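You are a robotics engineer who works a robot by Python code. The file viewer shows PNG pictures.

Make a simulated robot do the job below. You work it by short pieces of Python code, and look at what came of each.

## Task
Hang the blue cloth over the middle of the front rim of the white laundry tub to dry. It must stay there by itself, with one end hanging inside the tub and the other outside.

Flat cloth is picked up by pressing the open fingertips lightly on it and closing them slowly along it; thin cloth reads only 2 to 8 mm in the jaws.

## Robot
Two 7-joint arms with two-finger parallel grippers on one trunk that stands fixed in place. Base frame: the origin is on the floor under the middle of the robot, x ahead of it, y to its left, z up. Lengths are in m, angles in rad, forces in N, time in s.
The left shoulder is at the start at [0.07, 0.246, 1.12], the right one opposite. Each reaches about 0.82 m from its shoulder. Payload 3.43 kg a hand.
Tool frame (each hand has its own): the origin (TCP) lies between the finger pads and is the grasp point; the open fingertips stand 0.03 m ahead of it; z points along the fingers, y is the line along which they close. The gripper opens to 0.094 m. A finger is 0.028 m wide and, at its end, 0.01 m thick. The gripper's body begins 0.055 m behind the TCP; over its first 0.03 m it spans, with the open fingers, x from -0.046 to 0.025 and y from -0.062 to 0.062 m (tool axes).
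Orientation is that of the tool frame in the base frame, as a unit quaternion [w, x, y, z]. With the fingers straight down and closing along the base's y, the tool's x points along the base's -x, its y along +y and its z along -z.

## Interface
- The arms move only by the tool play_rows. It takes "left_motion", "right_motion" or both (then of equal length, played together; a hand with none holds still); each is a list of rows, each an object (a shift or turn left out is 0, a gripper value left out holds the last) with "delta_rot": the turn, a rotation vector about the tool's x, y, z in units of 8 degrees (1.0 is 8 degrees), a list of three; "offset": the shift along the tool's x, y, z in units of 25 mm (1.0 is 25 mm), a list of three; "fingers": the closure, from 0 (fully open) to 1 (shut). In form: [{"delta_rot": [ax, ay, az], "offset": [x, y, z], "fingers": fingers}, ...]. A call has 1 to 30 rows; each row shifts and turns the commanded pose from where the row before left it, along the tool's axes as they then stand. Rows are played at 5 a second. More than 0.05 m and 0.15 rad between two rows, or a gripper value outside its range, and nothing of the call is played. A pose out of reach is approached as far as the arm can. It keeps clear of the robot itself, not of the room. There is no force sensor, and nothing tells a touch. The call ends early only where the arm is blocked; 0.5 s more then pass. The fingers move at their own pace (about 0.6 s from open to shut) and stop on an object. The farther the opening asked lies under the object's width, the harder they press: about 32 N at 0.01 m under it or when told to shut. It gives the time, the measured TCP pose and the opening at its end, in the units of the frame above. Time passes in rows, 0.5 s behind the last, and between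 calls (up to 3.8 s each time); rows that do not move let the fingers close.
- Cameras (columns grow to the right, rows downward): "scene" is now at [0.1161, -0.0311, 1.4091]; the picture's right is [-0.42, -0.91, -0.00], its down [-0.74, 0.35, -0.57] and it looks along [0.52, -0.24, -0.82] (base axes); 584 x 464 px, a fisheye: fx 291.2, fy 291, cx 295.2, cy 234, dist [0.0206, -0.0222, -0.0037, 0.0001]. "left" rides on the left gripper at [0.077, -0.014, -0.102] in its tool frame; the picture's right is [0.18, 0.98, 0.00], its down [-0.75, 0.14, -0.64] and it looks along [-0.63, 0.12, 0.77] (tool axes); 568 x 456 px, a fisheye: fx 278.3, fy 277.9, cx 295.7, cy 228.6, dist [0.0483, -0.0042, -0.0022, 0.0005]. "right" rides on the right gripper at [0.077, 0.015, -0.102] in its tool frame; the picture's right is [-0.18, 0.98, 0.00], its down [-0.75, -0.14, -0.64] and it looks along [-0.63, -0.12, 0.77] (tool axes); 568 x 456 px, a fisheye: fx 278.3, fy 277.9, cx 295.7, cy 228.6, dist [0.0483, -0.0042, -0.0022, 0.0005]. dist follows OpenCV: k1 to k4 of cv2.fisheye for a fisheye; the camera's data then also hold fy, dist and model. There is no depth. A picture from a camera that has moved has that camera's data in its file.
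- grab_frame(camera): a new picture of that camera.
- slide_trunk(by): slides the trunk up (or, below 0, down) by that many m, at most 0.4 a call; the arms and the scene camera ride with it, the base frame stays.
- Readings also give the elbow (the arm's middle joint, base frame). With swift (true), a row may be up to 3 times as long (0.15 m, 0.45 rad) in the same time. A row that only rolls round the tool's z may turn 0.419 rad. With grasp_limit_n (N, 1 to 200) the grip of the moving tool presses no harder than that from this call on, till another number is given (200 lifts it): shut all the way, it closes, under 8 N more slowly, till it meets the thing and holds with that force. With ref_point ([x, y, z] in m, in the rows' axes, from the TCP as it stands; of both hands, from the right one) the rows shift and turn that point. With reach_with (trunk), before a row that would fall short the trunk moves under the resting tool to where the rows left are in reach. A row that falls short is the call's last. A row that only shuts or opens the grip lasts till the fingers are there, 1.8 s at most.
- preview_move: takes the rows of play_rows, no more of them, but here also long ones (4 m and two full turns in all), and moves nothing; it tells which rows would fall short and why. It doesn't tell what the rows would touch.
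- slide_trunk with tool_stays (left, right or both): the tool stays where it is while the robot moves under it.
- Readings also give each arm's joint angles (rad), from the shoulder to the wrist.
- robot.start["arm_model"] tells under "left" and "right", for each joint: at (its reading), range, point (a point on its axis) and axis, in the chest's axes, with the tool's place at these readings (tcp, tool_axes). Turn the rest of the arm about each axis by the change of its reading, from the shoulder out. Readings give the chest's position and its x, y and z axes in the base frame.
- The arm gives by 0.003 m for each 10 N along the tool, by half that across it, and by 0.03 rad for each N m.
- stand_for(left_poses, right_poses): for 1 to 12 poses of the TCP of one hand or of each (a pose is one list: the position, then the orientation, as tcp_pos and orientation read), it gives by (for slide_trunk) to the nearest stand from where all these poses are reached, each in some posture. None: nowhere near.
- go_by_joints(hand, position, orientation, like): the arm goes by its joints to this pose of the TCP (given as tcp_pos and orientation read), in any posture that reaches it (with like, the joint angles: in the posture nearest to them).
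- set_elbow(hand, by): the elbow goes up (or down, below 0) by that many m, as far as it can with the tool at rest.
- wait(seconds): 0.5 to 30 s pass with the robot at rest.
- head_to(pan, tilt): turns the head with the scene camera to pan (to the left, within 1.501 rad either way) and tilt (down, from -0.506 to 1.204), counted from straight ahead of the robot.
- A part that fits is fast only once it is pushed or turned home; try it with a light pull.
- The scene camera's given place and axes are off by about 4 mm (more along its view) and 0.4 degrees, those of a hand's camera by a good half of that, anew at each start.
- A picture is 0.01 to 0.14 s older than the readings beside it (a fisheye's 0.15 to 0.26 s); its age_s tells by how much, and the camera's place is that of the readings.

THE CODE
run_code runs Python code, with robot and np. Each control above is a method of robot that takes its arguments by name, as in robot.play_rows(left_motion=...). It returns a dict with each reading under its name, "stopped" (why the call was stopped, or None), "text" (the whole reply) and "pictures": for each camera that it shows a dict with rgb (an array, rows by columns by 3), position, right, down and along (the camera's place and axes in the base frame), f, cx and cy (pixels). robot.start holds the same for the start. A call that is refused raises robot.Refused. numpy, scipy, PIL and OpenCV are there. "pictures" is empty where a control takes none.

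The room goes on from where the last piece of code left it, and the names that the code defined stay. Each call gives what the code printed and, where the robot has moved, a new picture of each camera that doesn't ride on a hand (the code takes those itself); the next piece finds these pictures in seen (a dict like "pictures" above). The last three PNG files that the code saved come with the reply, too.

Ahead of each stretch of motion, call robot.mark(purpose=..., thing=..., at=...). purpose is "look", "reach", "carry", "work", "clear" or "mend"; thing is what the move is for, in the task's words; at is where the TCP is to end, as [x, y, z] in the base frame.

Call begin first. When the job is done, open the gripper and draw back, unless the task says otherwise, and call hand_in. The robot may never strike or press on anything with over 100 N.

Request:
begin()

```text
The code runs in /workdir/runs/start0.
t: 0.0
left_tcp_pos: [0.4873, -0.0473, 1.1408]
left_orientation: [0.0, 0.0, 1.0, 0.0]
left_grip_width: 0.094
left_joint angles: [2.616, -0.206, 0.684, 1.183, 0.34, -1.714, 1.239]
left_elbow: [0.2296, 0.1698, 1.3509]
right_tcp_pos: [0.3235, -0.4912, 1.1006]
right_orientation: [0.001, -0.002, 1.0, 0.001]
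right_grip_width: 0.0938
right_joint angles: [1.7, 1.789, 1.974, 1.995, 0.485, 2.861, 2.1]
right_elbow: [0.0324, -0.5351, 1.1258]
trunk travel left (down, up): [-0.7, 0.14]
chest position: [-0.0004, 0.0002, 1.1205]
chest axes: [[1.0, 0.0004, -0.0001], [-0.0004, 1.0, 0.0002], [0.0001, -0.0002, 1.0]]
head pan, tilt: [-0.436, 0.96]
at 0 s; pictures: scene
```

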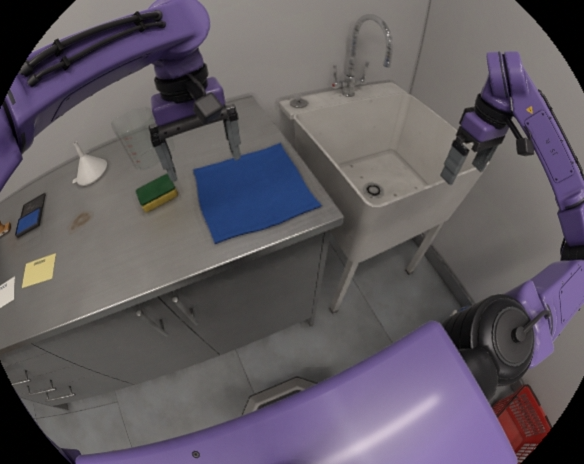

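```python
import numpy as np, cv2
from PIL import Image
print(robot.start.keys())
for k,v in robot.start.items():
    if k not in('pictures',): print(k, v)
P={}
for c in ['scene','left','right']:
    r=robot.grab_frame(camera=c)
    p=r['pictures'][c]
    P[c]=p
    print(c,{k:v for k,v in p.items() if k!='rgb'})
    Image.fromarray(p['rgb']).resize((p['rgb'].shape[1]*2,p['rgb'].shape[0]*2),Image.LANCZOS).save(f'{c}0.png')
```

```text
dict_keys(['stopped', 'text', 't', 'left_tcp_pos', 'left_orientation', 'left_grip_width', 'left_joint angles', 'left_elbow', 'right_tcp_pos', 'right_orientation', 'right_grip_width', 'right_joint angles', 'right_elbow', 'trunk travel left (down, up)', 'chest position', 'chest axes', 'head pan, tilt', 'pictures', 'arm_model'])
stopped None
text t: 0.0
left_tcp_pos: [0.4873, -0.0473, 1.1408]
left_orientation: [0.0, 0.0, 1.0, 0.0]
left_grip_width: 0.094
left_joint angles: [2.616, -0.206, 0.684, 1.183, 0.34, -1.714, 1.239]
left_elbow: [0.2296, 0.1698, 1.3509]
right_tcp_pos: [0.3235, -0.4912, 1.1006]
right_orientation: [0.001, -0.002, 1.0, 0.001]
right_grip_width: 0.0938
right_joint angles: [1.7, 1.789, 1.974, 1.995, 0.485, 2.861, 2.1]
right_elbow: [0.0324, -0.5351, 1.1258]
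trunk travel left (down, up): [-0.7, 0.14]
chest position: [-0.0004, 0.0002, 1.1205]
chest axes: [[1.0, 0.0004, -0.0001], [-0.0004, 1.0, 0.0002], [0.0001, -0.0002, 1.0]]
head pan, tilt: [-0.436, 0.96]
t 0.0
left_tcp_pos [0.4873, -0.0473, 1.1408]
left_orientation [0.0, 0.0, 1.0, 0.0]
left_grip_width 0.094
left_joint angles [2.616, -0.206, 0.684, 1.183, 0.34, -1.714, 1.239]
left_elbow [0.2296, 0.1698, 1.3509]
right_tcp_pos [0.3235, -0.4912, 1.1006]
right_orientation [0.001, -0.002, 1.0, 0.001]
right_grip_width 0.0938
right_joint angles [1.7, 1.789, 1.974, 1.995, 0.485, 2.861, 2.1]
right_elbow [0.0324, -0.5351, 1.1258]
trunk travel left (down, up) [-0.7, 0.14]
chest position [-0.0004, 0.0002, 1.1205]
chest axes [[1.0, 0.0004, -0.0001], [-0.0004, 1.0, 0.0002], [0.0001, -0.0002, 1.0]]
head pan, tilt [-0.436, 0.96]
arm_model {'left': {'at': [2.61642, -0.2056, 0.68399, 1.18333, 0.34104, -1.71374, 1.23988], 'range': [[-1.15192, 2.96706], [-0.40143, 2.56563], [-2.56563, 2.56563], [0.03491, 2.51327], [-2.86234, 2.86234], [-2.86234, 2.86234], [-3.00197, 3.00197]], 'point': [[0.0699, 0.1773, 0.0], [0.0699, 0.2466, 0.0], [0.1125, 0.2288, 0.0736], [0.2299, 0.1692, 0.2305], [0.3165, 0.1009, 0.244], [0.4863, -0.0469, 0.2116], [0.4863, -0.0469, 0.1566]], 'axis': [[0.0, -1.0, 0.0002], [-0.8653, 0.0001, 0.5012], [-0.4906, 0.204, -0.8472], [0.6261, 0.7587, -0.18], [-0.7464, 0.6499, 0.1429], [-0.819, -0.281, 0.5002], [-0.0002, 0.0006, 1.0]], 'slides': [False, False, False, False, False, False, False], 'tcp': [0.4863, -0.047, 0.0216], 'tool_axes': [[-1.0, 0.0, -0.0002], [0.0, 1.0, -0.0006], [0.0002, -0.0006, -1.0]]}, 'right': {'at': [1.70013, 1.78914, 1.97397, 1.99578, 0.4859, 2.86007, 2.10015], 'range': [[-1.15192, 2.96706], [-0.40143, 2.56563], [-2.56563, 2.56563], [0.03491, 2.51327], [-2.86234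, 2.86234], [-2.86234, 2.86234], [-3.00197, 3.00197]], 'point': [[0.0699, -0.1768, 0.0001], [0.0699, -0.246, 0.0001], [0.0512, -0.3308, -0.0023], [0.0326, -0.5346, 0.0071], [0.1284, -0.5397, 0.063], [0.3226, -0.4894, 0.1702], [0.3227, -0.4894, 0.1152]], 'axis': [[0.0, -1.0, 0.0002], [0.1291, -0.0002, -0.9916], [-0.2148, -0.9763, -0.0277], [-0.4985, 0.0852, 0.8627], [0.8537, 0.2211, 0.4715], [0.7479, 0.4382, -0.4987], [0.0014, 0.001, -1.0]], 'slides': [False, False, False, False, False, False, False], 'tcp': [0.3229, -0.4893, -0.0198], 'tool_axes': [[-1.0, -0.0005, -0.0014], [-0.0005, 1.0, 0.001], [0.0014, 0.001, -1.0]]}}
scene {'position': array([ 0.1161, -0.0311,  1.4091]), 'right': array([-4.225e-01, -9.064e-01, -2.000e-04]), 'down': array([-0.7426,  0.3462, -0.5732]), 'along': array([ 0.5196, -0.242 , -0.8194]), 'f': 291.2, 'cx': 295.2, 'cy': 234.0, 'fy': 291.0, 'dist': array([ 0.0206, -0.0222, -0.0037,  0.0001]), 'model': 'fisheye', 'age_s': 0.227}
left {'position': array([ 0.4101, -0.0612,  1.2426]), 'right': array([-0.1851,  0.9827, -0.    ]), 'down': array([0.754 , 0.1421, 0.6412]), 'along': array([ 0.6302,  0.1187, -0.7673]), 'f': 278.3, 'cx': 295.7, 'cy': 228.6, 'fy': 277.9, 'dist': array([ 0.0483, -0.0042, -0.0022,  0.0005]), 'model': 'fisheye', 'age_s': 0.221}
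right {'position': array([ 0.2474, -0.4747,  1.2016]), 'right': array([0.1835, 0.983 , 0.0026]), 'down': array([ 0.7533, -0.1423,  0.6422]), 'along': array([ 0.6316, -0.1158, -0.7666]), 'f': 278.3, 'cx': 295.7, 'cy': 228.6, 'fy': 277.9, 'dist': array([ 0.0483, -0.0042, -0.0022,  0.0005]), 'model': 'fisheye', 'age_s': 0.178}
at 0 s; pictures: scene0.png, left0.png, right0.png
```

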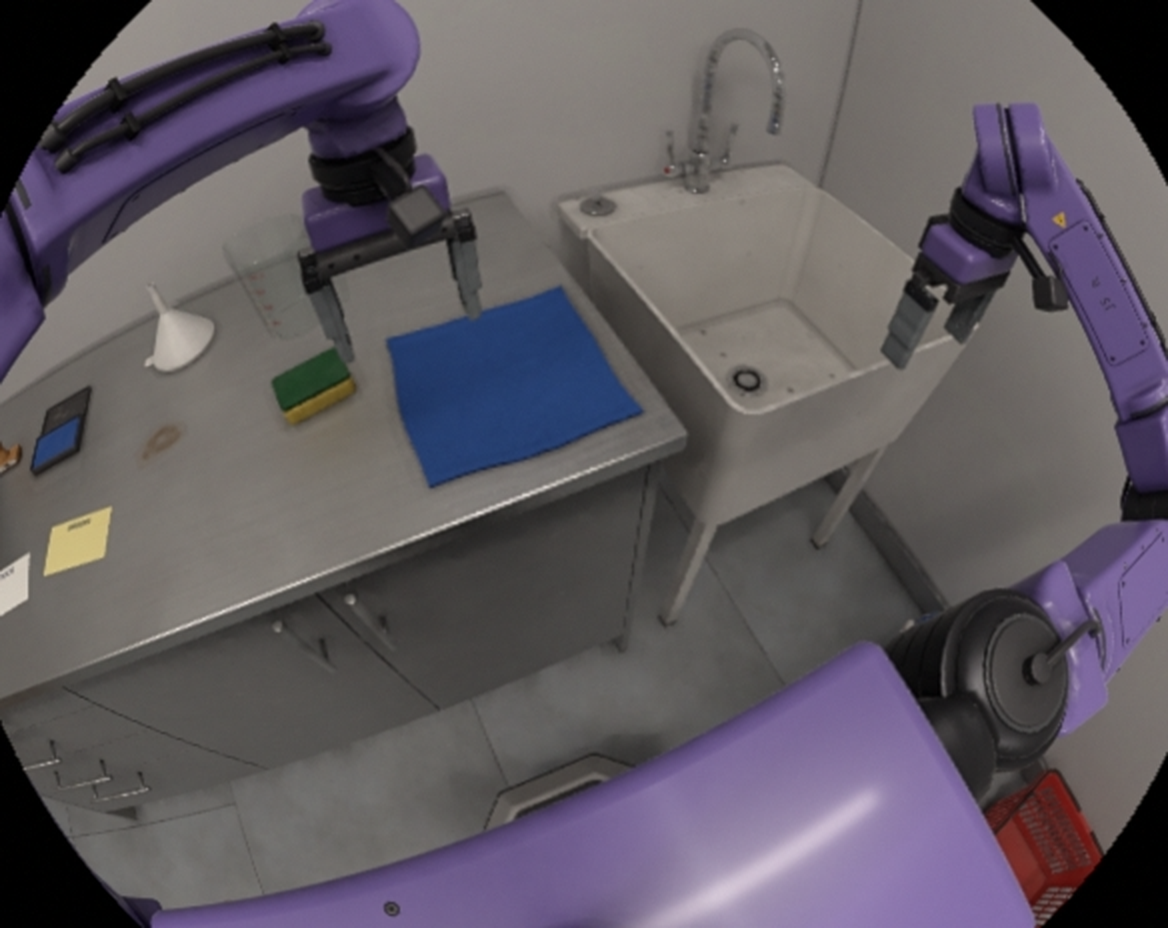

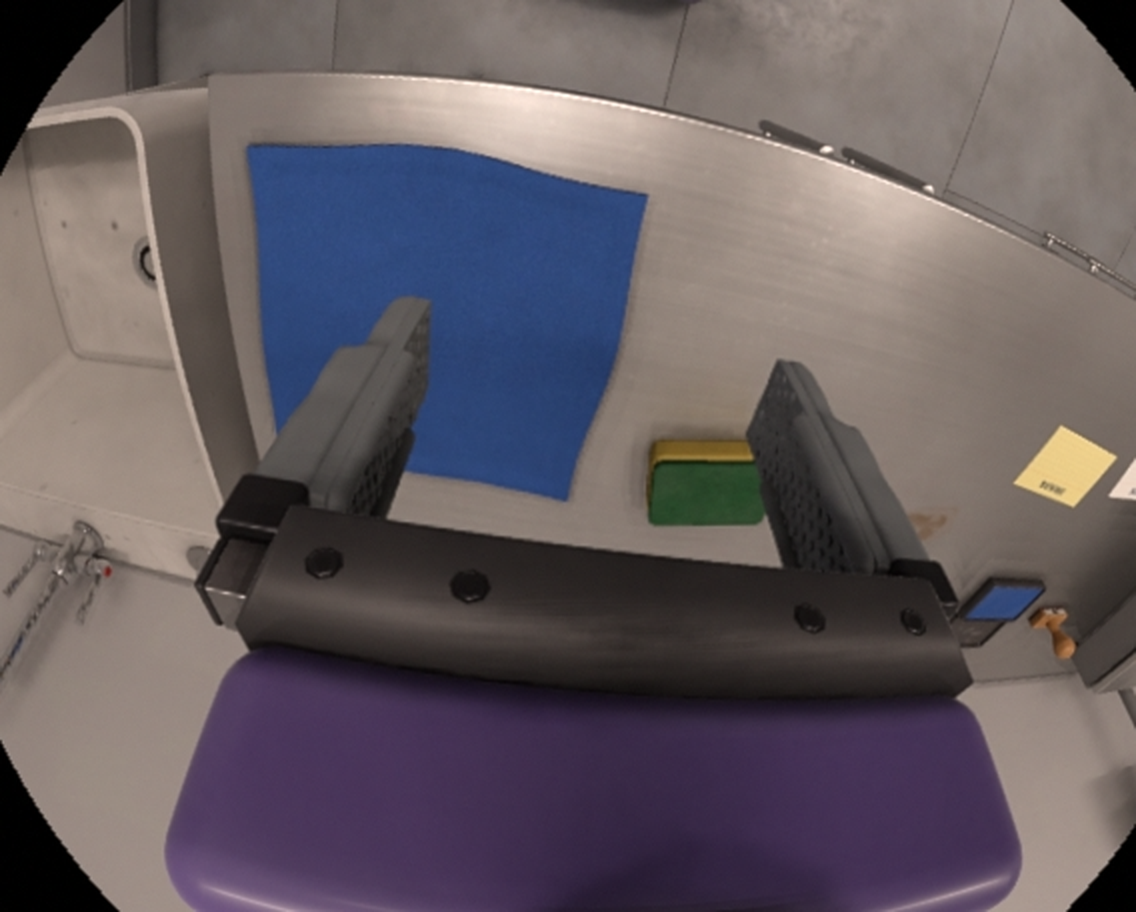

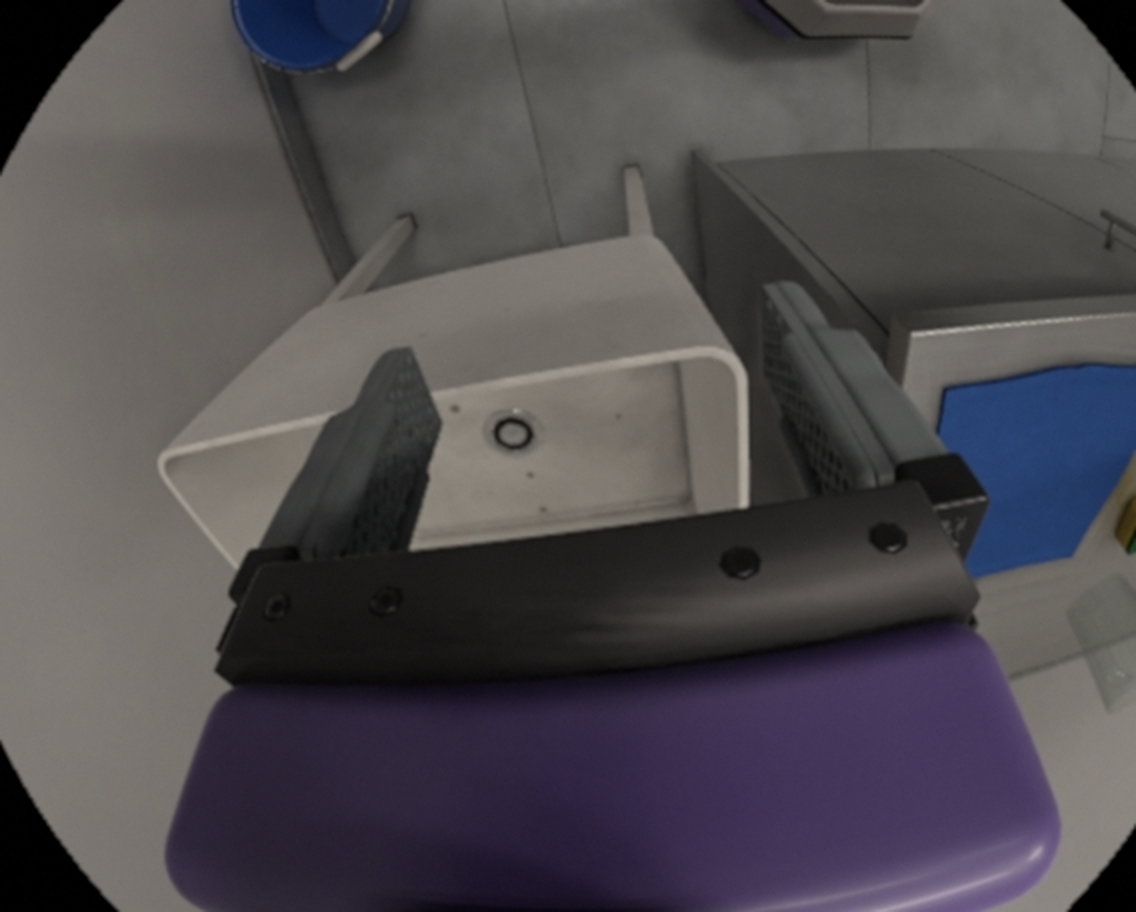

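```python
from scipy.spatial.transform import Rotation as Rot
def Kof(p): return np.array([[p['f'],0,p['cx']],[0,p['fy'],p['cy']],[0,0,1.]])
def Rof(p): return np.array([p['right'],p['down'],p['along']]).T
def ray(p,uv):
    x=(uv[0]-p['cx'])/p['f']; y=(uv[1]-p['cy'])/p['fy']
    td=np.hypot(x,y); k=p['dist']; t=td
    for i in range(20):
        t=td/(1+k[0]*t**2+k[1]*t**4+k[2]*t**6+k[3]*t**8)
    d=np.array([np.sin(t)*x/td,np.sin(t)*y/td,np.cos(t)])
    d=Rof(p)@d
    return np.array(p['position']),d/np.linalg.norm(d)
def proj(p,X):
    X=np.atleast_2d(X); d=(X-p['position'])@Rof(p)
    r=np.hypot(d[:,0],d[:,1]); t=np.arctan2(r,d[:,2]); k=p['dist']
    td=t*(1+k[0]*t**2+k[1]*t**4+k[2]*t**6+k[3]*t**8)
    return np.c_[p['cx']+p['f']*td*d[:,0]/r,p['cy']+p['fy']*td*d[:,1]/r]
def tri(*obs):
    A=np.zeros((3,3));b=np.zeros(3);rs=[]
    for p,uv in obs:
        o,d=ray(p,uv);M=np.eye(3)-np.outer(d,d);A+=M;b+=M@o;rs.append((o,M))
    X=np.linalg.solve(A,b)
    return X.round(4),[round(float(np.linalg.norm(M@(X-o))),4) for o,M in rs]
def onz(p,uv,z):
    o,d=ray(p,uv);return o+d*(z-o[2])/d[2]
def crop(p,box,s,name,grid=20):
    x0,y0,x1,y1=box
    im=np.ascontiguousarray(p['rgb'][y0:y1,x0:x1])
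    im=cv2.resize(im,None,fx=s,fy=s,interpolation=cv2.INTER_CUBIC)
    if grid:
      for x in range(-(-x0//grid)*grid,x1,grid):
        X=int((x-x0+.5)*s); cv2.line(im,(X,0),(X,8),(255,255,0),1); cv2.putText(im,str(x),(X-12,20),0,.4,(255,255,0),1)
      for y in range(-(-y0//grid)*grid,y1,grid):
        Y=int((y-y0+.5)*s); cv2.line(im,(0,Y),(8,Y),(255,255,0),1); cv2.putText(im,str(y),(10,Y+4),0,.4,(255,255,0),1)
    Image.fromarray(im).save(name)
S,L,R=P['scene'],P['left'],P['right']
h=lambda u,v:((u+.5)/2-.5,(v+.5)/2-.5)
print('cloth near right',tri((S,h(642,411)),(L,h(248,145)),(R,h(944,389))))
print('cloth near left',tri((S,h(431,487)),(L,h(648,195))))
print('cloth far left',tri((S,h(388,339)),(L,h(568,500)),(R,h(1074,556))))
print('counter corner',tri((S,h(687,435)),(L,h(209,76)),(R,h(911,333))))
print('tub front left',tri((S,h(745,411)),(L,h(127,115)),(R,h(734,358))))
print('drain',tri((S,h(746,379)),(R,h(513,432))))
crop(S,(170,90,510,270),4,'a.png');crop(L,(0,20,350,270),3,'b.png');crop(R,(60,110,568,310),3,'c.png')
```

```text
cloth near right (array([ 0.4758, -0.2643,  0.9099]), [0.0036, 0.0008, 0.0032])
cloth near left (array([ 0.4782, -0.0161,  0.9154]), [0.0007, 0.0007])
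cloth far left (array([ 0.7268, -0.0221,  0.9142]), [0.0029, 0.0012, 0.0035])
counter corner (array([ 0.4302, -0.2964,  0.904 ]), [0.002, 0.0007, 0.0026])
tub front left (array([ 0.4587, -0.4086,  0.8601]), [0.0033, 0.0012, 0.0023])
drain (array([ 0.736 , -0.6859,  0.5308]), [0.0069, 0.0069])
at 0 s; pictures: a.png, b.png, c.png
```

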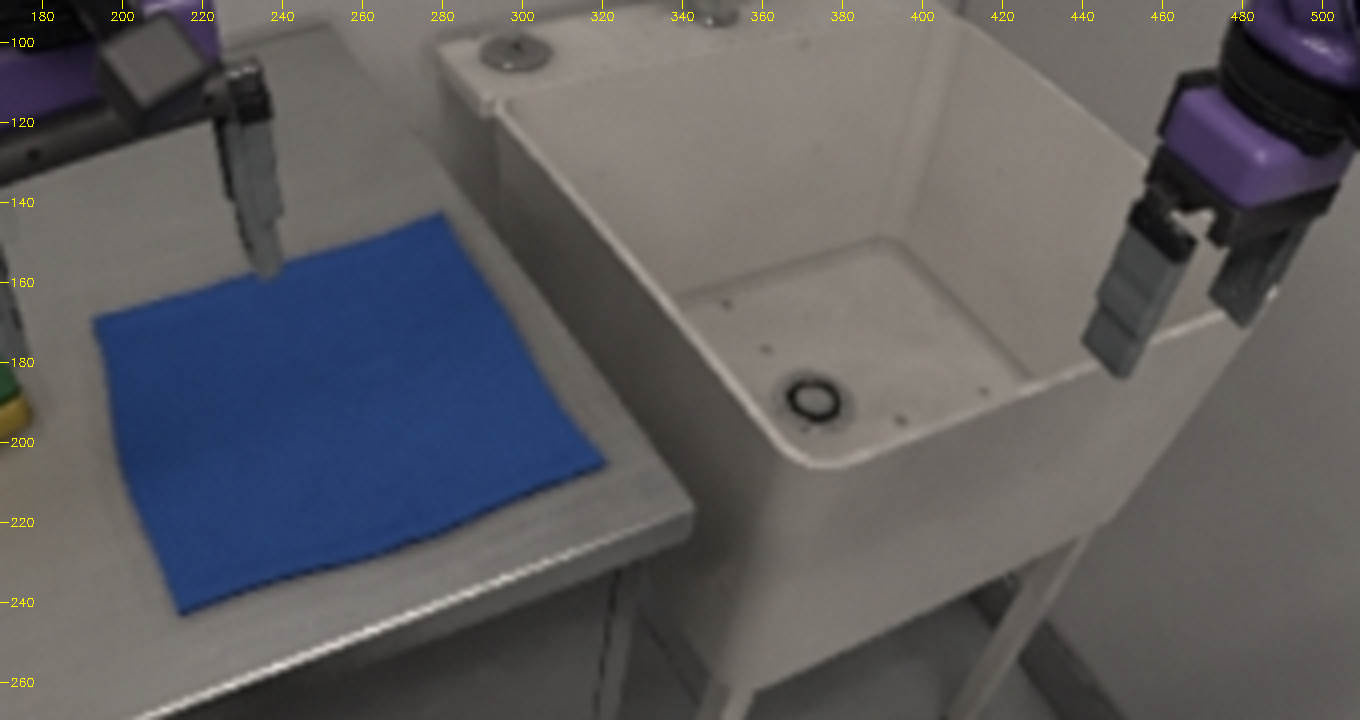

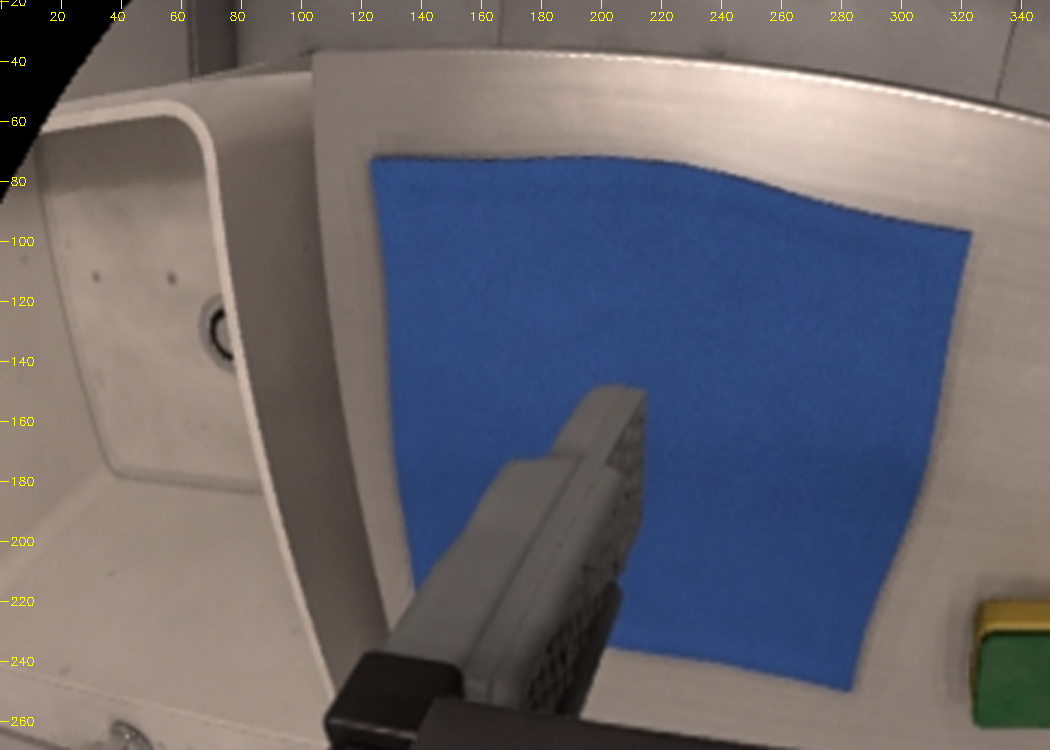

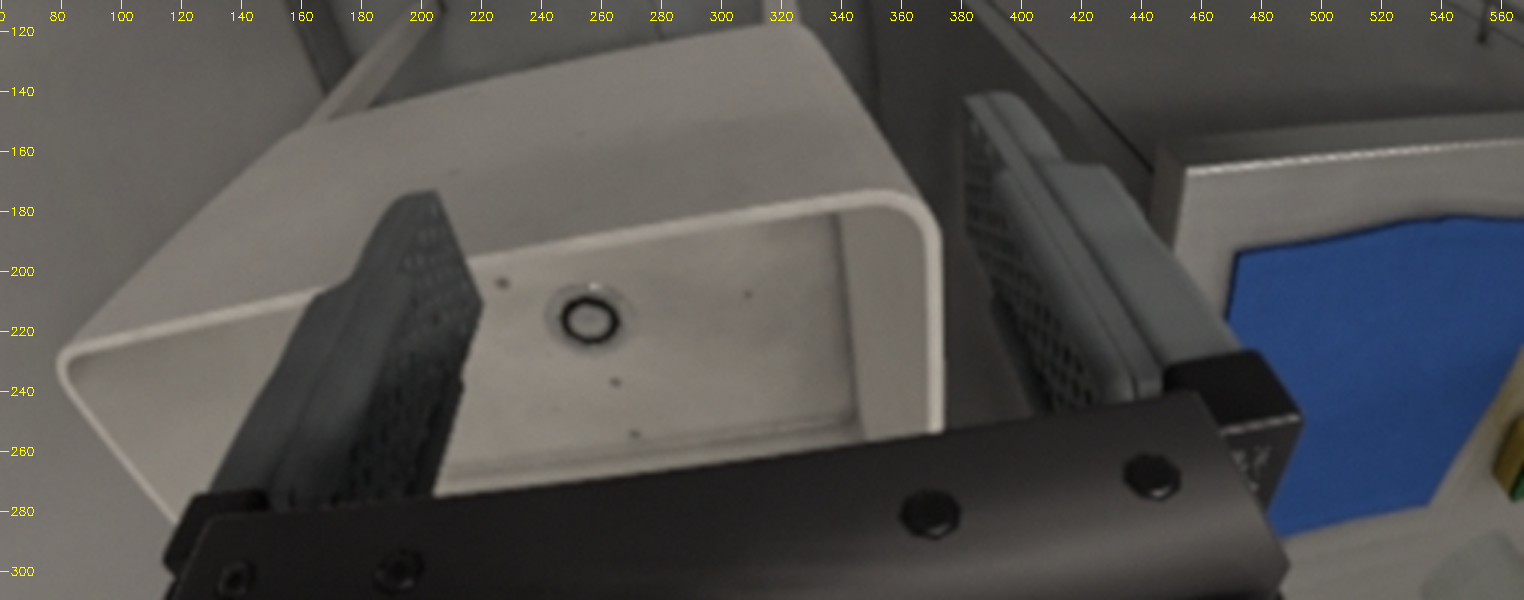

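```python
def top(p,z,xr,yr,s=1000):
    xs=np.arange(xr[1],xr[0],-1/s); ys=np.arange(yr[1],yr[0],-1/s)
    X,Y=np.meshgrid(xs,ys,indexing='ij')
    uv=proj(p,np.c_[X.ravel(),Y.ravel(),np.full(X.size,z)]).astype(np.float32)
    im=cv2.remap(p['rgb'],uv[:,0].reshape(X.shape),uv[:,1].reshape(X.shape),cv2.INTER_CUBIC)
    for x in np.arange(np.ceil(xr[0]*20)/20,xr[1],.05):
        r=int(round((xr[1]-x)*s)); cv2.putText(im,f'{x:.2f}',(0,r+4),0,.4,(255,255,0),1)
        for y in np.arange(np.ceil(yr[0]*20)/20,yr[1],.05):
            c=int(round((yr[1]-y)*s)); cv2.circle(im,(c,r),1,(255,0,0),-1)
    for y in np.arange(np.ceil(yr[0]*20)/20,yr[1],.05):
        c=int(round((yr[1]-y)*s)); cv2.putText(im,f'{y:.2f}',(c-18,12),0,.35,(255,255,0),1)
    return im
Image.fromarray(np.vstack([top(p,.86,(.38,.72),(-1.05,-.25),1200) for p in (S,R,L)])).save('a.png')
Image.fromarray(np.hstack([top(p,.91,(.38,.82),(-.35,.1),1200) for p in (S,L,R)])).save('b.png')
```

```text
at 0 s; pictures: a.png, b.png
```

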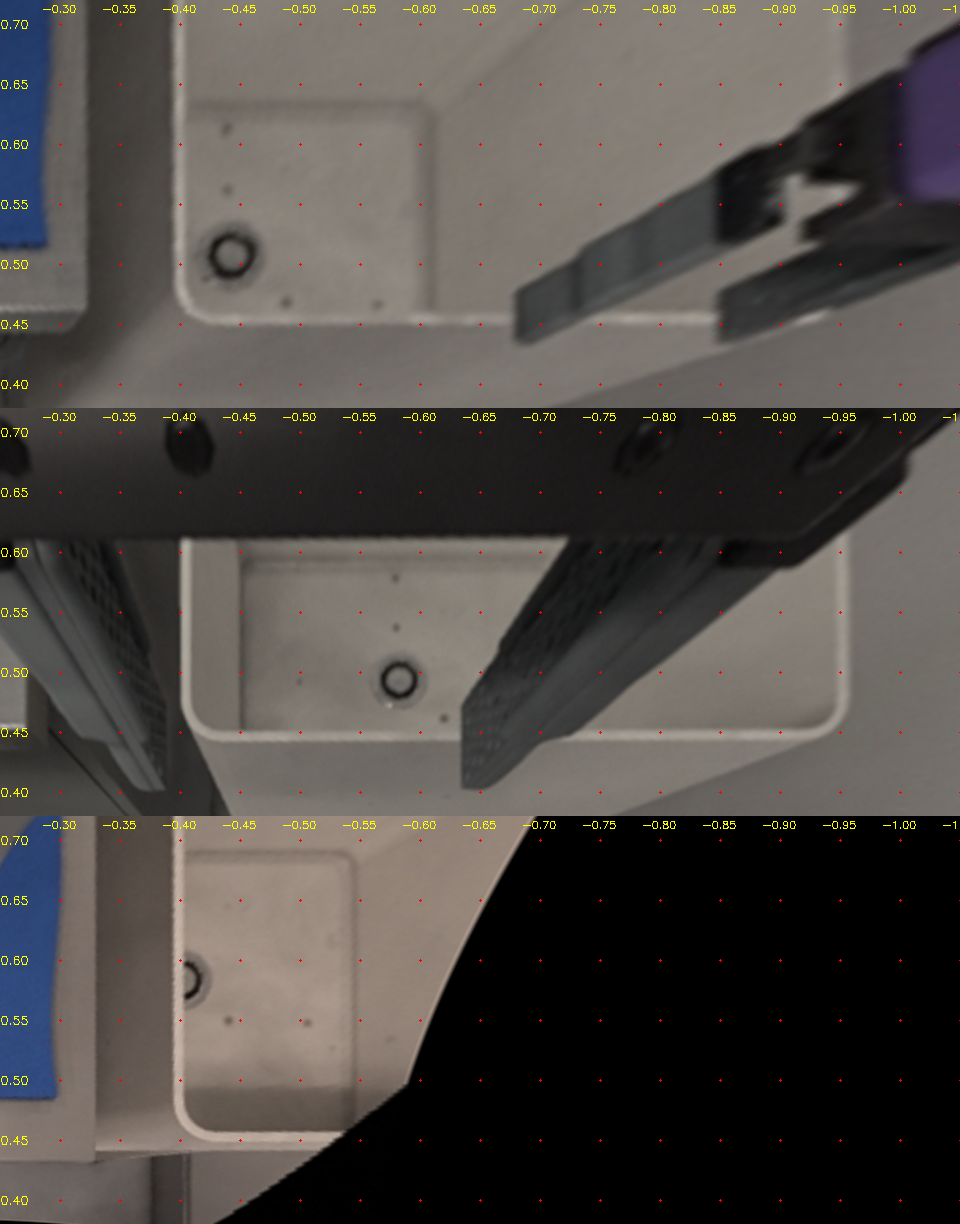

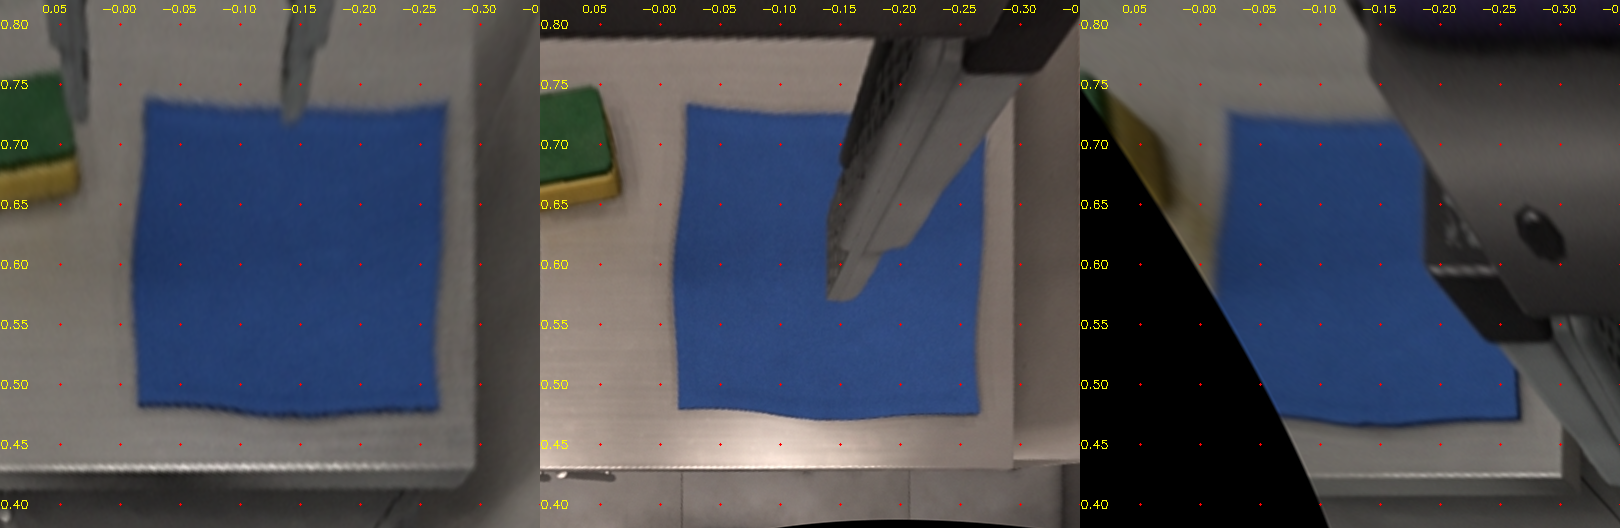

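```python
from scipy.spatial.transform import Slerp
from scipy.interpolate import PchipInterpolator, CubicSpline
def q2R(q): return Rot.from_quat([q[1],q[2],q[3],q[0]])
def R2q(R): q=R.as_quat(); return [float(q[3]),float(q[0]),float(q[1]),float(q[2])]
DOWN=q2R([0,0,1,0])
def ori(yaw,tilt):
    # tilt: fingers lean toward the tool's +y side (long side of the cloth); yaw about base z
    return Rot.from_euler('z',yaw,degrees=True)*Rot.from_euler('x',tilt,degrees=True)*DOWN
cmd=[np.array(robot.start['right_tcp_pos']),q2R(robot.start['right_orientation'])]
def rows_of(poses,start=None):
    p,Rr=start or cmd; rows=[]
    for ps in poses:
        p2,R2=np.array(ps[0],float),ps[1]
        r={'offset':(Rr.inv().apply(p2-p)/.025).tolist(),'delta_rot':((Rr.inv()*R2).as_rotvec()/np.radians(8)).tolist()}
        if len(ps)>2 and ps[2] is not None: r['fingers']=float(ps[2])
        rows.append(r); p,Rr=p2,R2
    return rows
print(ori(-90,40).as_matrix().round(2))
way=[((.6,-.22,1.01),ori(0,0)),((.6,-.22,.938),ori(0,0)),((.6,-.22,1.05),ori(0,0)),((.59,-.27,1.17),ori(-10,0)),((.55,-.47,1.17),ori(-55,15)),((.51,-.677,1.13),ori(-90,35)),((.50,-.677,1.0),ori(-90,35)),((.43,-.677,.94),ori(-90,35)),((.37,-.677,.85),ori(-90,35)),((.32,-.677,.95),ori(-90,35))]
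r=robot.preview_move(right_motion=rows_of(way)); print(r['text'])
```

```text
[[-0.    0.77  0.64]
 [ 1.    0.    0.  ]
 [ 0.    0.64 -0.77]]
right hand would fall short: row 6, 7, 8, 9, 10 (row 6: joint 3, 7 at its end (1 is at the shoulder); short by 0.172 m and 0.559 rad; another posture of the arm reaches the last pose; with reach_with the robot looks for a place from which the rows are in reach)
at 0 s; pictures: scene
```

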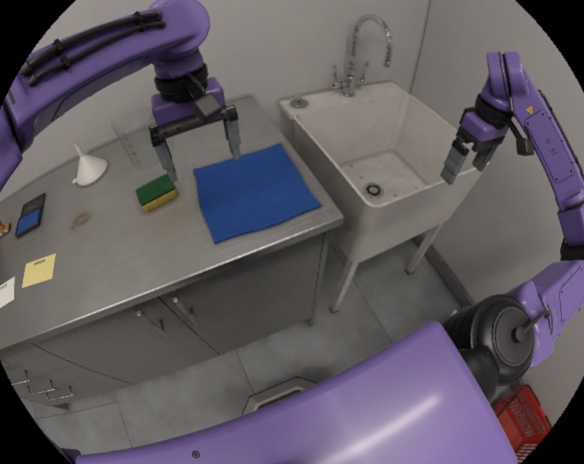

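```python
from scipy.optimize import least_squares
AM=robot.start['arm_model']['right']; CH=np.array(robot.start['chest position'])
def fk(q,am=AM,ch=None):
    ch=CH if ch is None else ch
    Rr=np.eye(3);t=np.zeros(3);pts=[]
    for i in range(7):
        a=np.array(am['axis'][i]);pt=np.array(am['point'][i])
        pts.append(Rr@pt+t+ch)
        Ri=Rot.from_rotvec(a/np.linalg.norm(a)*(q[i]-am['at'][i])).as_matrix()
        t=t+Rr@(pt-Ri@pt);Rr=Rr@Ri
    return Rr@np.array(am['tcp'])+t+ch,Rr@np.array(am['tool_axes']).T,pts
lo,hi=np.array(AM['range']).T
def ik(p,Rr,q0,ch=None):
    def f(q):
        a,B,_=fk(q,ch=ch)
        return np.r_[(a-p)*100,Rot.from_matrix(B@Rr.as_matrix().T).as_rotvec()*30,.1*(q-q0),.05*((q-(lo+hi)/2)/(hi-lo)*2)**5]
    s=least_squares(f,np.clip(q0,lo+1e-3,hi-1e-3),bounds=(lo,hi))
    return s.x,np.linalg.norm(s.fun[:3])/100,np.linalg.norm(s.fun[3:6])/30
def sim(way,q=None,start=None,n=5,ch=None):
    q=np.array(AM['at']) if q is None else np.array(q); p0,R0=start or cmd
    for w in way:
        p1,R1=np.array(w[0]),w[1]; sl=Slerp([0,1],Rot.concatenate([R0,R1]))
        for s in np.linspace(0,1,n+1)[1:]:
            q,e,er=ik(p0+(p1-p0)*s,sl(s),q,ch)
        print(p1,q.round(2),round(e,3),round(er,3),'elbow',fk(q,ch=ch)[2][3].round(2))
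        p0,R0=p1,R1
def o2(yaw,fwd=0,side=0):
    # fwd: fingers lean toward +x; side: fingers lean toward -y
    return Rot.from_euler('x',-side,degrees=True)*Rot.from_euler('y',-fwd,degrees=True)*Rot.from_euler('z',yaw,degrees=True)*DOWN
opts={
'a':[((.6,-.22,1.01),o2(0)),((.6,-.22,.938),o2(0)),((.6,-.22,1.05),o2(0)),((.57,-.27,1.17),o2(10)),((.48,-.47,1.17),o2(55)),((.39,-.677,1.13),o2(90)),((.40,-.677,1.0),o2(90)),((.46,-.677,.94),o2(90)),((.52,-.677,.86),o2(90)),((.5,-.677,1.0),o2(90))],
'c':[((.52,-.14,1.01),o2(90)),((.52,-.14,.938),o2(90)),((.54,-.14,1.05),o2(90)),((.56,-.2,1.17),o2(90,10)),((.54,-.47,1.17),o2(90,25)),((.51,-.677,1.13),o2(90,35)),((.50,-.677,1.0),o2(90,35)),((.43,-.677,.94),o2(90,35)),((.37,-.677,.85),o2(90,35)),((.32,-.677,.95),o2(90,35))],
}
for k,w in opts.items():
    print(k);sim(w);print(robot.preview_move(right_motion=rows_of(w))['text'])
```

```text
a
[ 0.6  -0.22  1.01] [1.5  0.61 1.92 1.28 0.56 2.34 2.91] 0.0 0.0 elbow [ 0.32 -0.39  1.11]
[ 0.6   -0.22   0.938] [1.25 0.59 2.1  1.31 0.38 2.3  2.91] 0.0 0.0 elbow [ 0.32 -0.38  1.05]
[ 0.6  -0.22  1.05] [1.53 0.57 2.01 1.23 0.38 2.54 2.75] 0.0 0.0 elbow [ 0.33 -0.38  1.12]
[ 0.57 -0.27  1.17] [1.97 0.67 1.65 1.16 0.65 2.64 2.41] 0.0 0.0 elbow [ 0.29 -0.4   1.22]
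[ 0.48 -0.47  1.17] [2.45 1.13 1.08 1.35 0.81 2.57 1.32] 0.0 0.0 elbow [ 0.17 -0.5   1.23]
[ 0.39  -0.677  1.13 ] [2.78 1.34 0.71 1.03 0.54 2.58 0.1 ] 0.0 0.0 elbow [ 0.12 -0.52  1.19]
[ 0.4   -0.677  1.   ] [2.46 1.55 0.88 1.21 0.74 2.19 0.45] 0.0 0.0 elbow [ 0.1  -0.53  1.13]
[ 0.46  -0.677  0.94 ] [2.07 1.31 0.89 0.96 1.22 1.8  0.61] 0.0 0.0 elbow [ 0.16 -0.52  1.15]
[ 0.52  -0.677  0.86 ] [1.49 0.85 1.06 0.2  1.62 1.69 0.38] 0.0 0.001 elbow [ 0.28 -0.45  1.09]
[ 0.5   -0.677  1.   ] [2.02 1.06 0.88 0.61 1.3  1.93 0.42] 0.0 0.0 elbow [ 0.22 -0.49  1.17]
every row is in reach
c
[ 0.52 -0.14  1.01] [1.64 0.66 1.7  1.64 0.88 2.16 1.81] 0.0 0.0 elbow [ 0.32 -0.4   1.14]
[ 0.52  -0.14   0.938] [1.52 0.68 1.66 1.68 0.88 1.99 1.91] 0.0 0.0 elbow [ 0.31 -0.4   1.11]
[ 0.54 -0.14  1.05] [1.79 0.6  1.61 1.51 0.99 2.17 1.74] 0.0 0.0 elbow [ 0.32 -0.38  1.18]
[ 0.56 -0.2   1.17] [2.07 0.67 1.53 1.4  1.01 2.22 1.53] 0.0 0.0 elbow [ 0.29 -0.4   1.24]
[ 0.54 -0.47  1.17] [2.16 1.26 1.49 1.48 0.95 2.   1.13] 0.0 0.0 elbow [ 0.17 -0.51  1.18]
[ 0.51  -0.677  1.13 ] [2.1  1.43 1.49 1.06 1.12 1.71 0.68] 0.0 0.0 elbow [ 0.13 -0.53  1.15]
[ 0.5   -0.677  1.   ] [1.93 1.61 1.33 1.27 1.38 1.31 0.82] 0.0 0.0 elbow [ 0.09 -0.54  1.12]
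[ 0.43  -0.677  0.94 ] [1.9  1.86 1.28 1.49 1.39 1.19 0.81] 0.0 0.0 elbow [ 0.02 -0.53  1.09]
[ 0.37  -0.677  0.85 ] [1.9  2.03 1.08 1.56 1.48 0.98 0.74] 0.0 0.0 elbow [-0.03 -0.52  1.07]
[ 0.32  -0.677  0.95 ] [1.77 2.2  1.45 1.72 1.41 1.29 0.67] 0.0 0.0 elbow [-0.07 -0.5   1.09]
right hand would fall short: row 1, 2, 3 (row 1: the arm would meet the other arm; short by 0.014 m and 0.052 rad; another posture of the arm reaches the last pose; with reach_with the robot looks for a place from which the rows are in reach)
at 0 s; pictures: scene
```

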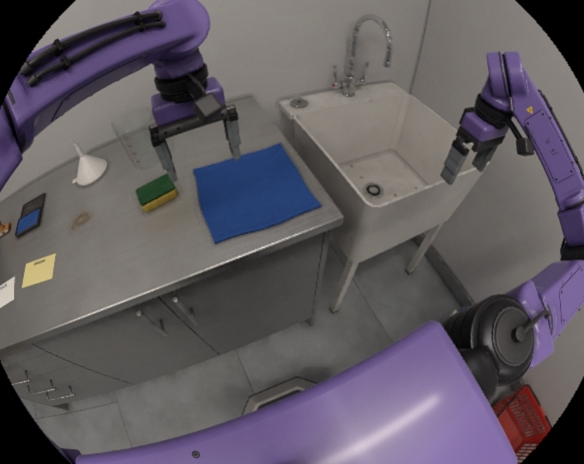

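```python
def path(way,step=.04,rstep=.12,fingers=None,start=None,ease=True,n=None):
    p0,R0=start or cmd
    ps=np.array([p0]+[np.array(w[0],float) for w in way]); Rs=[R0]+[w[1] for w in way]
    rv=np.array([(r*R0.inv()).as_rotvec() for r in Rs])
    d=np.maximum(np.linalg.norm(np.diff(ps,axis=0),axis=1)/step,np.array([(Rs[i+1]*Rs[i].inv()).magnitude() for i in range(len(way))])/rstep)
    s=np.r_[0,np.cumsum(d)]
    fp=PchipInterpolator(s,ps);fr=PchipInterpolator(s,rv)
    n=n or int(np.ceil(s[-1]))+(2 if ease else 0)
    v=np.ones(n)
    if ease and n>=5: v[0]=v[-1]=.35; v[1]=v[-2]=.75
    u=np.cumsum(v)/v.sum()
    out=[]
    for k in u:
        f=None if fingers is None else fingers[0]+(fingers[1]-fingers[0])*k
        out.append((fp(k*s[-1]),Rot.from_rotvec(fr(k*s[-1]))*R0,f))
    return out
def play(poses,**kw):
    global cmd,last
    last=robot.play_rows(right_motion=rows_of(poses),**kw)
    cmd=[np.array(poses[-1][0],float),poses[-1][1]]
    print('stopped',last['stopped'],'t',last['t'],'tcp',last['right_tcp_pos'],'err',(np.array(last['right_tcp_pos'])-cmd[0]).round(4),'rot err',(q2R(last['right_orientation'])*cmd[1].inv()).as_rotvec().round(3),'grip',last['right_grip_width'],'q',last['right_joint angles'])
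    return last
def snap(tag,cams=('scene','left','right'),save=True):
    out={}
    for c in cams:
        p=robot.grab_frame(camera=c)['pictures'][c]; out[c]=p; P[c+tag]=p
        if save: Image.fromarray(p['rgb']).resize((p['rgb'].shape[1]*2,p['rgb'].shape[0]*2),Image.LANCZOS).save(f'{c}{tag}.png')
    return out
ps=path([((.50,-.32,1.06),o2(0)),((.60,-.22,.985),o2(0))],fingers=(0,.3))
print(len(ps),robot.preview_move(right_motion=rows_of(ps))['text'].split('\n')[0])
robot.mark(purpose='reach',thing='blue cloth',at=[.60,-.22,.938])
play(ps); s1=snap('1')
```

```text
13 every row is in reach
stopped None t 3.5 tcp [0.603, -0.219, 0.9843] err [ 0.003   0.001  -0.0007] rot err [-0.004  0.002 -0.002] grip 0.0653 q [1.461, 0.611, 1.913, 1.288, 0.567, 2.285, 2.951]
at 3 s; pictures: scene, scene1.png, left1.png, right1.png
```

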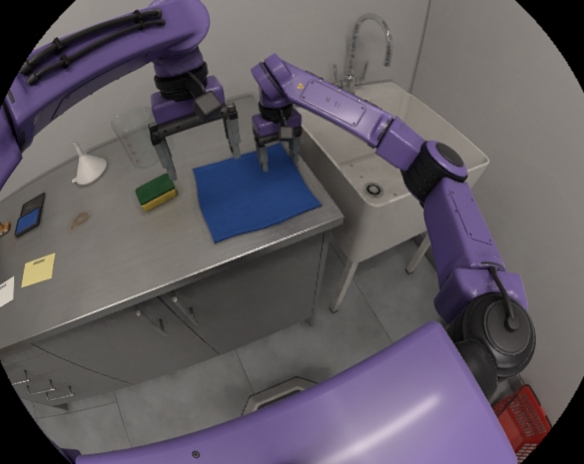

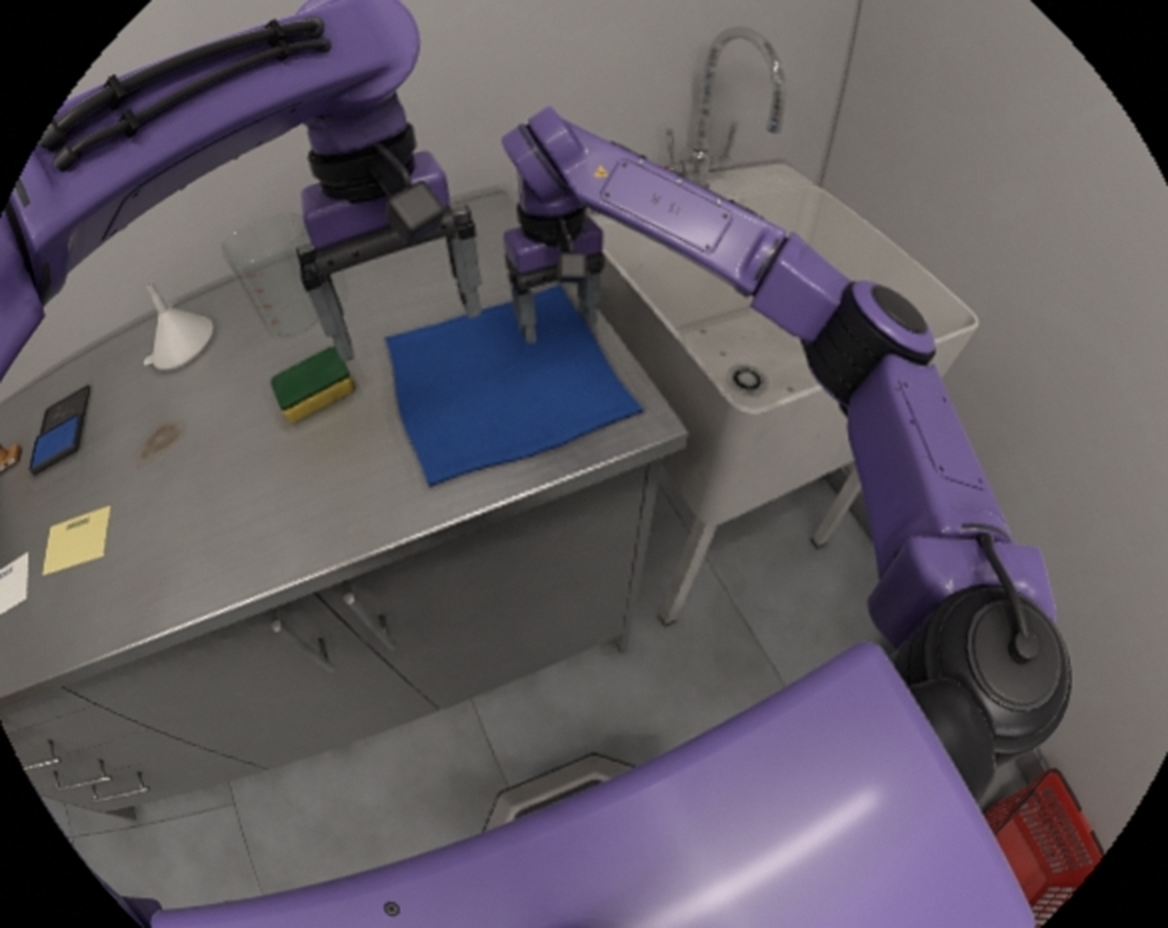

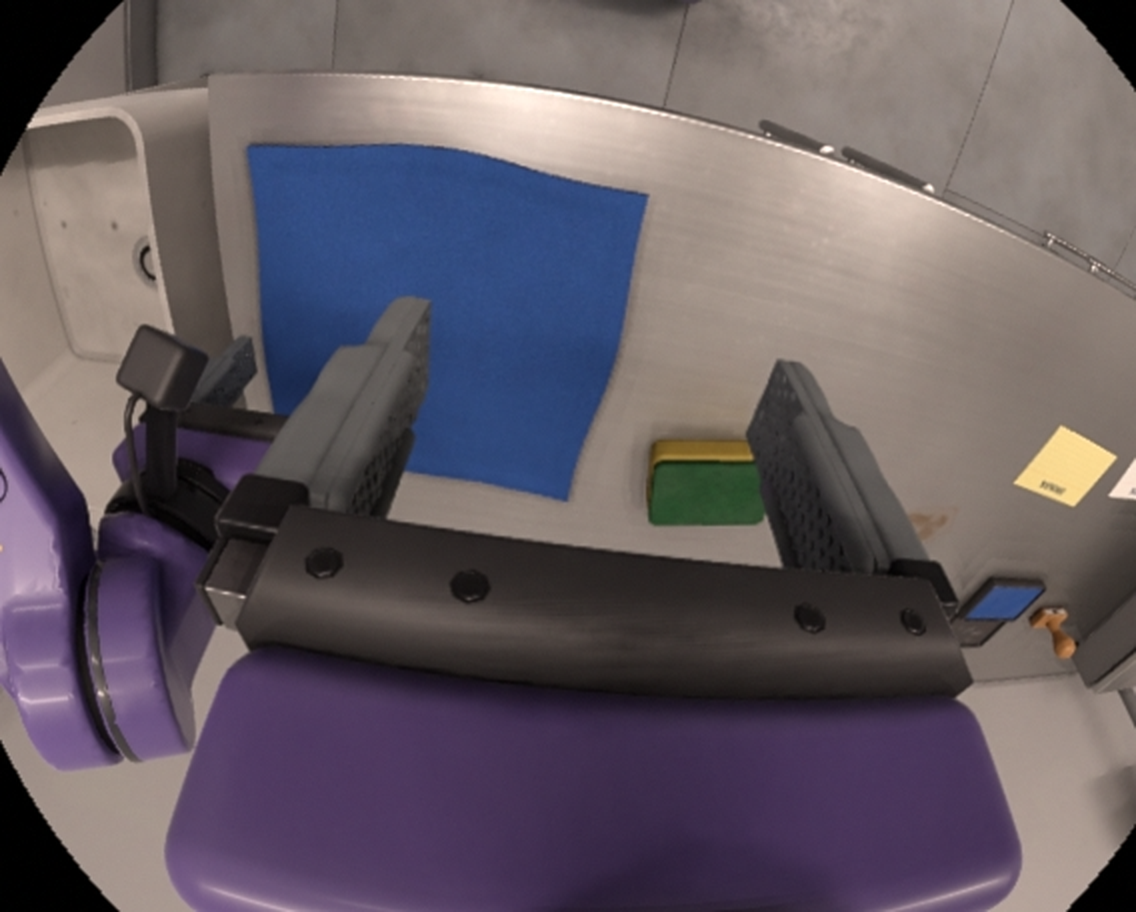

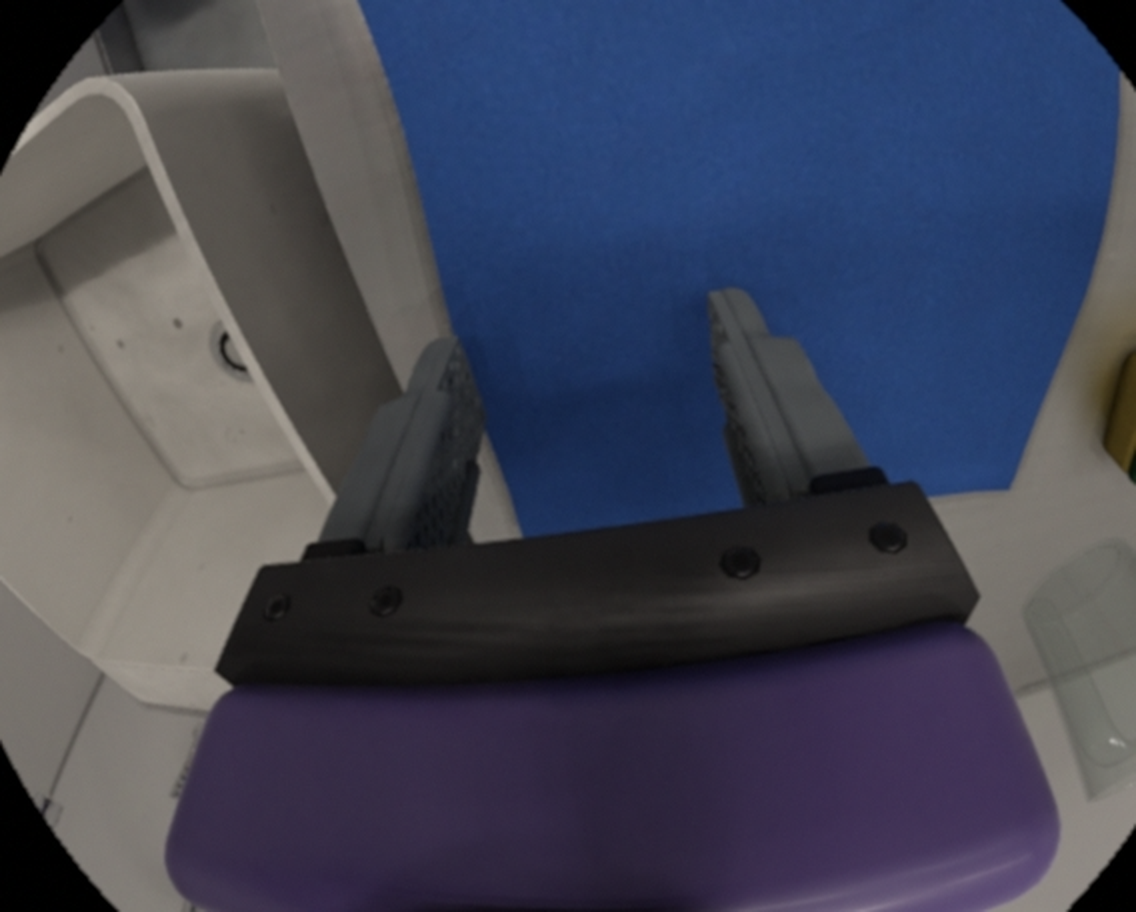

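```python
R1=P['right1']
print(R1['position'])
print('far left',tri((R1,h(1011,489)),(L,h(568,500)),(R,h(1074,556)),(S,h(388,339))), tri((R1,h(1011,489)),(L,h(568,500))),tri((R1,h(1011,489)),(R,h(1074,556))))
def blue(im):
    f=im.astype(float); return np.clip(((f[...,2]-f[...,0])/(f.sum(-1)+1))/.35,0,1)
def tv(p,z,xr=(.45,.76),yr=(-.31,.02),s=2000):
    xs=np.arange(xr[1],xr[0],-1/s); ys=np.arange(yr[1],yr[0],-1/s)
    X,Y=np.meshgrid(xs,ys,indexing='ij')
    uv=proj(p,np.c_[X.ravel(),Y.ravel(),np.full(X.size,z)]).astype(np.float32)
    return xs,ys,blue(cv2.remap(p['rgb'],uv[:,0].reshape(X.shape),uv[:,1].reshape(X.shape),cv2.INTER_LINEAR))
for z in (.900,.905,.910,.915,.92):
    for nm,p in (('S',S),('L',L),('R1',R1)):
        xs,ys,b=tv(p,z); o=[]
        for x in (.53,.56,.59):
            i=np.argmin(abs(xs-x)); w=np.where(b[i]>.5)[0]; o.append((round(ys[w[0]],4),round(ys[w[-1]],4),round(ys[w[0]]-ys[w[-1]],4)))
        print(z,nm,[tuple(map(float,a)) for a in o])
Image.fromarray(np.hstack([top(p,.91,(.38,.82),(-.35,.1),1200) for p in (S,L,R1)])).save('b.png')
```

```text
[ 0.524  -0.2014  1.0846]
far left (array([ 0.7264, -0.0222,  0.9137]), [0.002, 0.0018, 0.0029, 0.0034]) (array([ 0.7281, -0.0209,  0.9118]), [0.0017, 0.0017]) (array([ 0.7263, -0.0206,  0.9108]), [0.0005, 0.0005])
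0.9 S [(-0.0145, -0.2655, 0.251), (-0.0125, -0.2655, 0.253), (-0.011, -0.2685, 0.2575)]
0.9 L [(-0.0135, -0.267, 0.2535), (-0.0115, -0.268, 0.2565), (-0.01, -0.271, 0.261)]
0.9 R1 [(-0.003, -0.2645, 0.2615), (-0.0005, -0.2665, 0.266), (-0.0005, -0.269, 0.2685)]
0.905 S [(-0.0145, -0.263, 0.2485), (-0.0125, -0.264, 0.2515), (-0.011, -0.2665, 0.2555)]
0.905 L [(-0.014, -0.264, 0.25), (-0.012, -0.265, 0.253), (-0.0105, -0.268, 0.2575)]
0.905 R1 [(-0.0085, -0.263, 0.2545), (-0.006, -0.2645, 0.2585), (-0.006, -0.2675, 0.2615)]
0.91 S [(-0.0145, -0.2605, 0.246), (-0.012, -0.262, 0.25), (-0.011, -0.2645, 0.2535)]
0.91 L [(-0.0145, -0.261, 0.2465), (-0.0125, -0.2625, 0.25), (-0.0115, -0.265, 0.2535)]
0.91 R1 [(-0.014, -0.261, 0.247), (-0.0115, -0.263, 0.2515), (-0.0115, -0.266, 0.2545)]
0.915 S [(-0.0145, -0.2585, 0.244), (-0.012, -0.26, 0.248), (-0.0115, -0.2625, 0.251)]
0.915 L [(-0.015, -0.258, 0.243), (-0.013, -0.2595, 0.2465), (-0.0125, -0.262, 0.2495)]
0.915 R1 [(-0.019, -0.2595, 0.2405), (-0.017, -0.2615, 0.2445), (-0.017, -0.264, 0.247)]
0.92 S [(-0.014, -0.2565, 0.2425), (-0.012, -0.258, 0.246), (-0.0115, -0.2605, 0.249)]
0.92 L [(-0.016, -0.255, 0.239), (-0.014, -0.2565, 0.2425), (-0.0135, -0.2595, 0.246)]
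0.92 R1 [(-0.0245, -0.2575, 0.233), (-0.0225, -0.2595, 0.237), (-0.0225, -0.2625, 0.24)]
at 3 s; pictures: b.png
```

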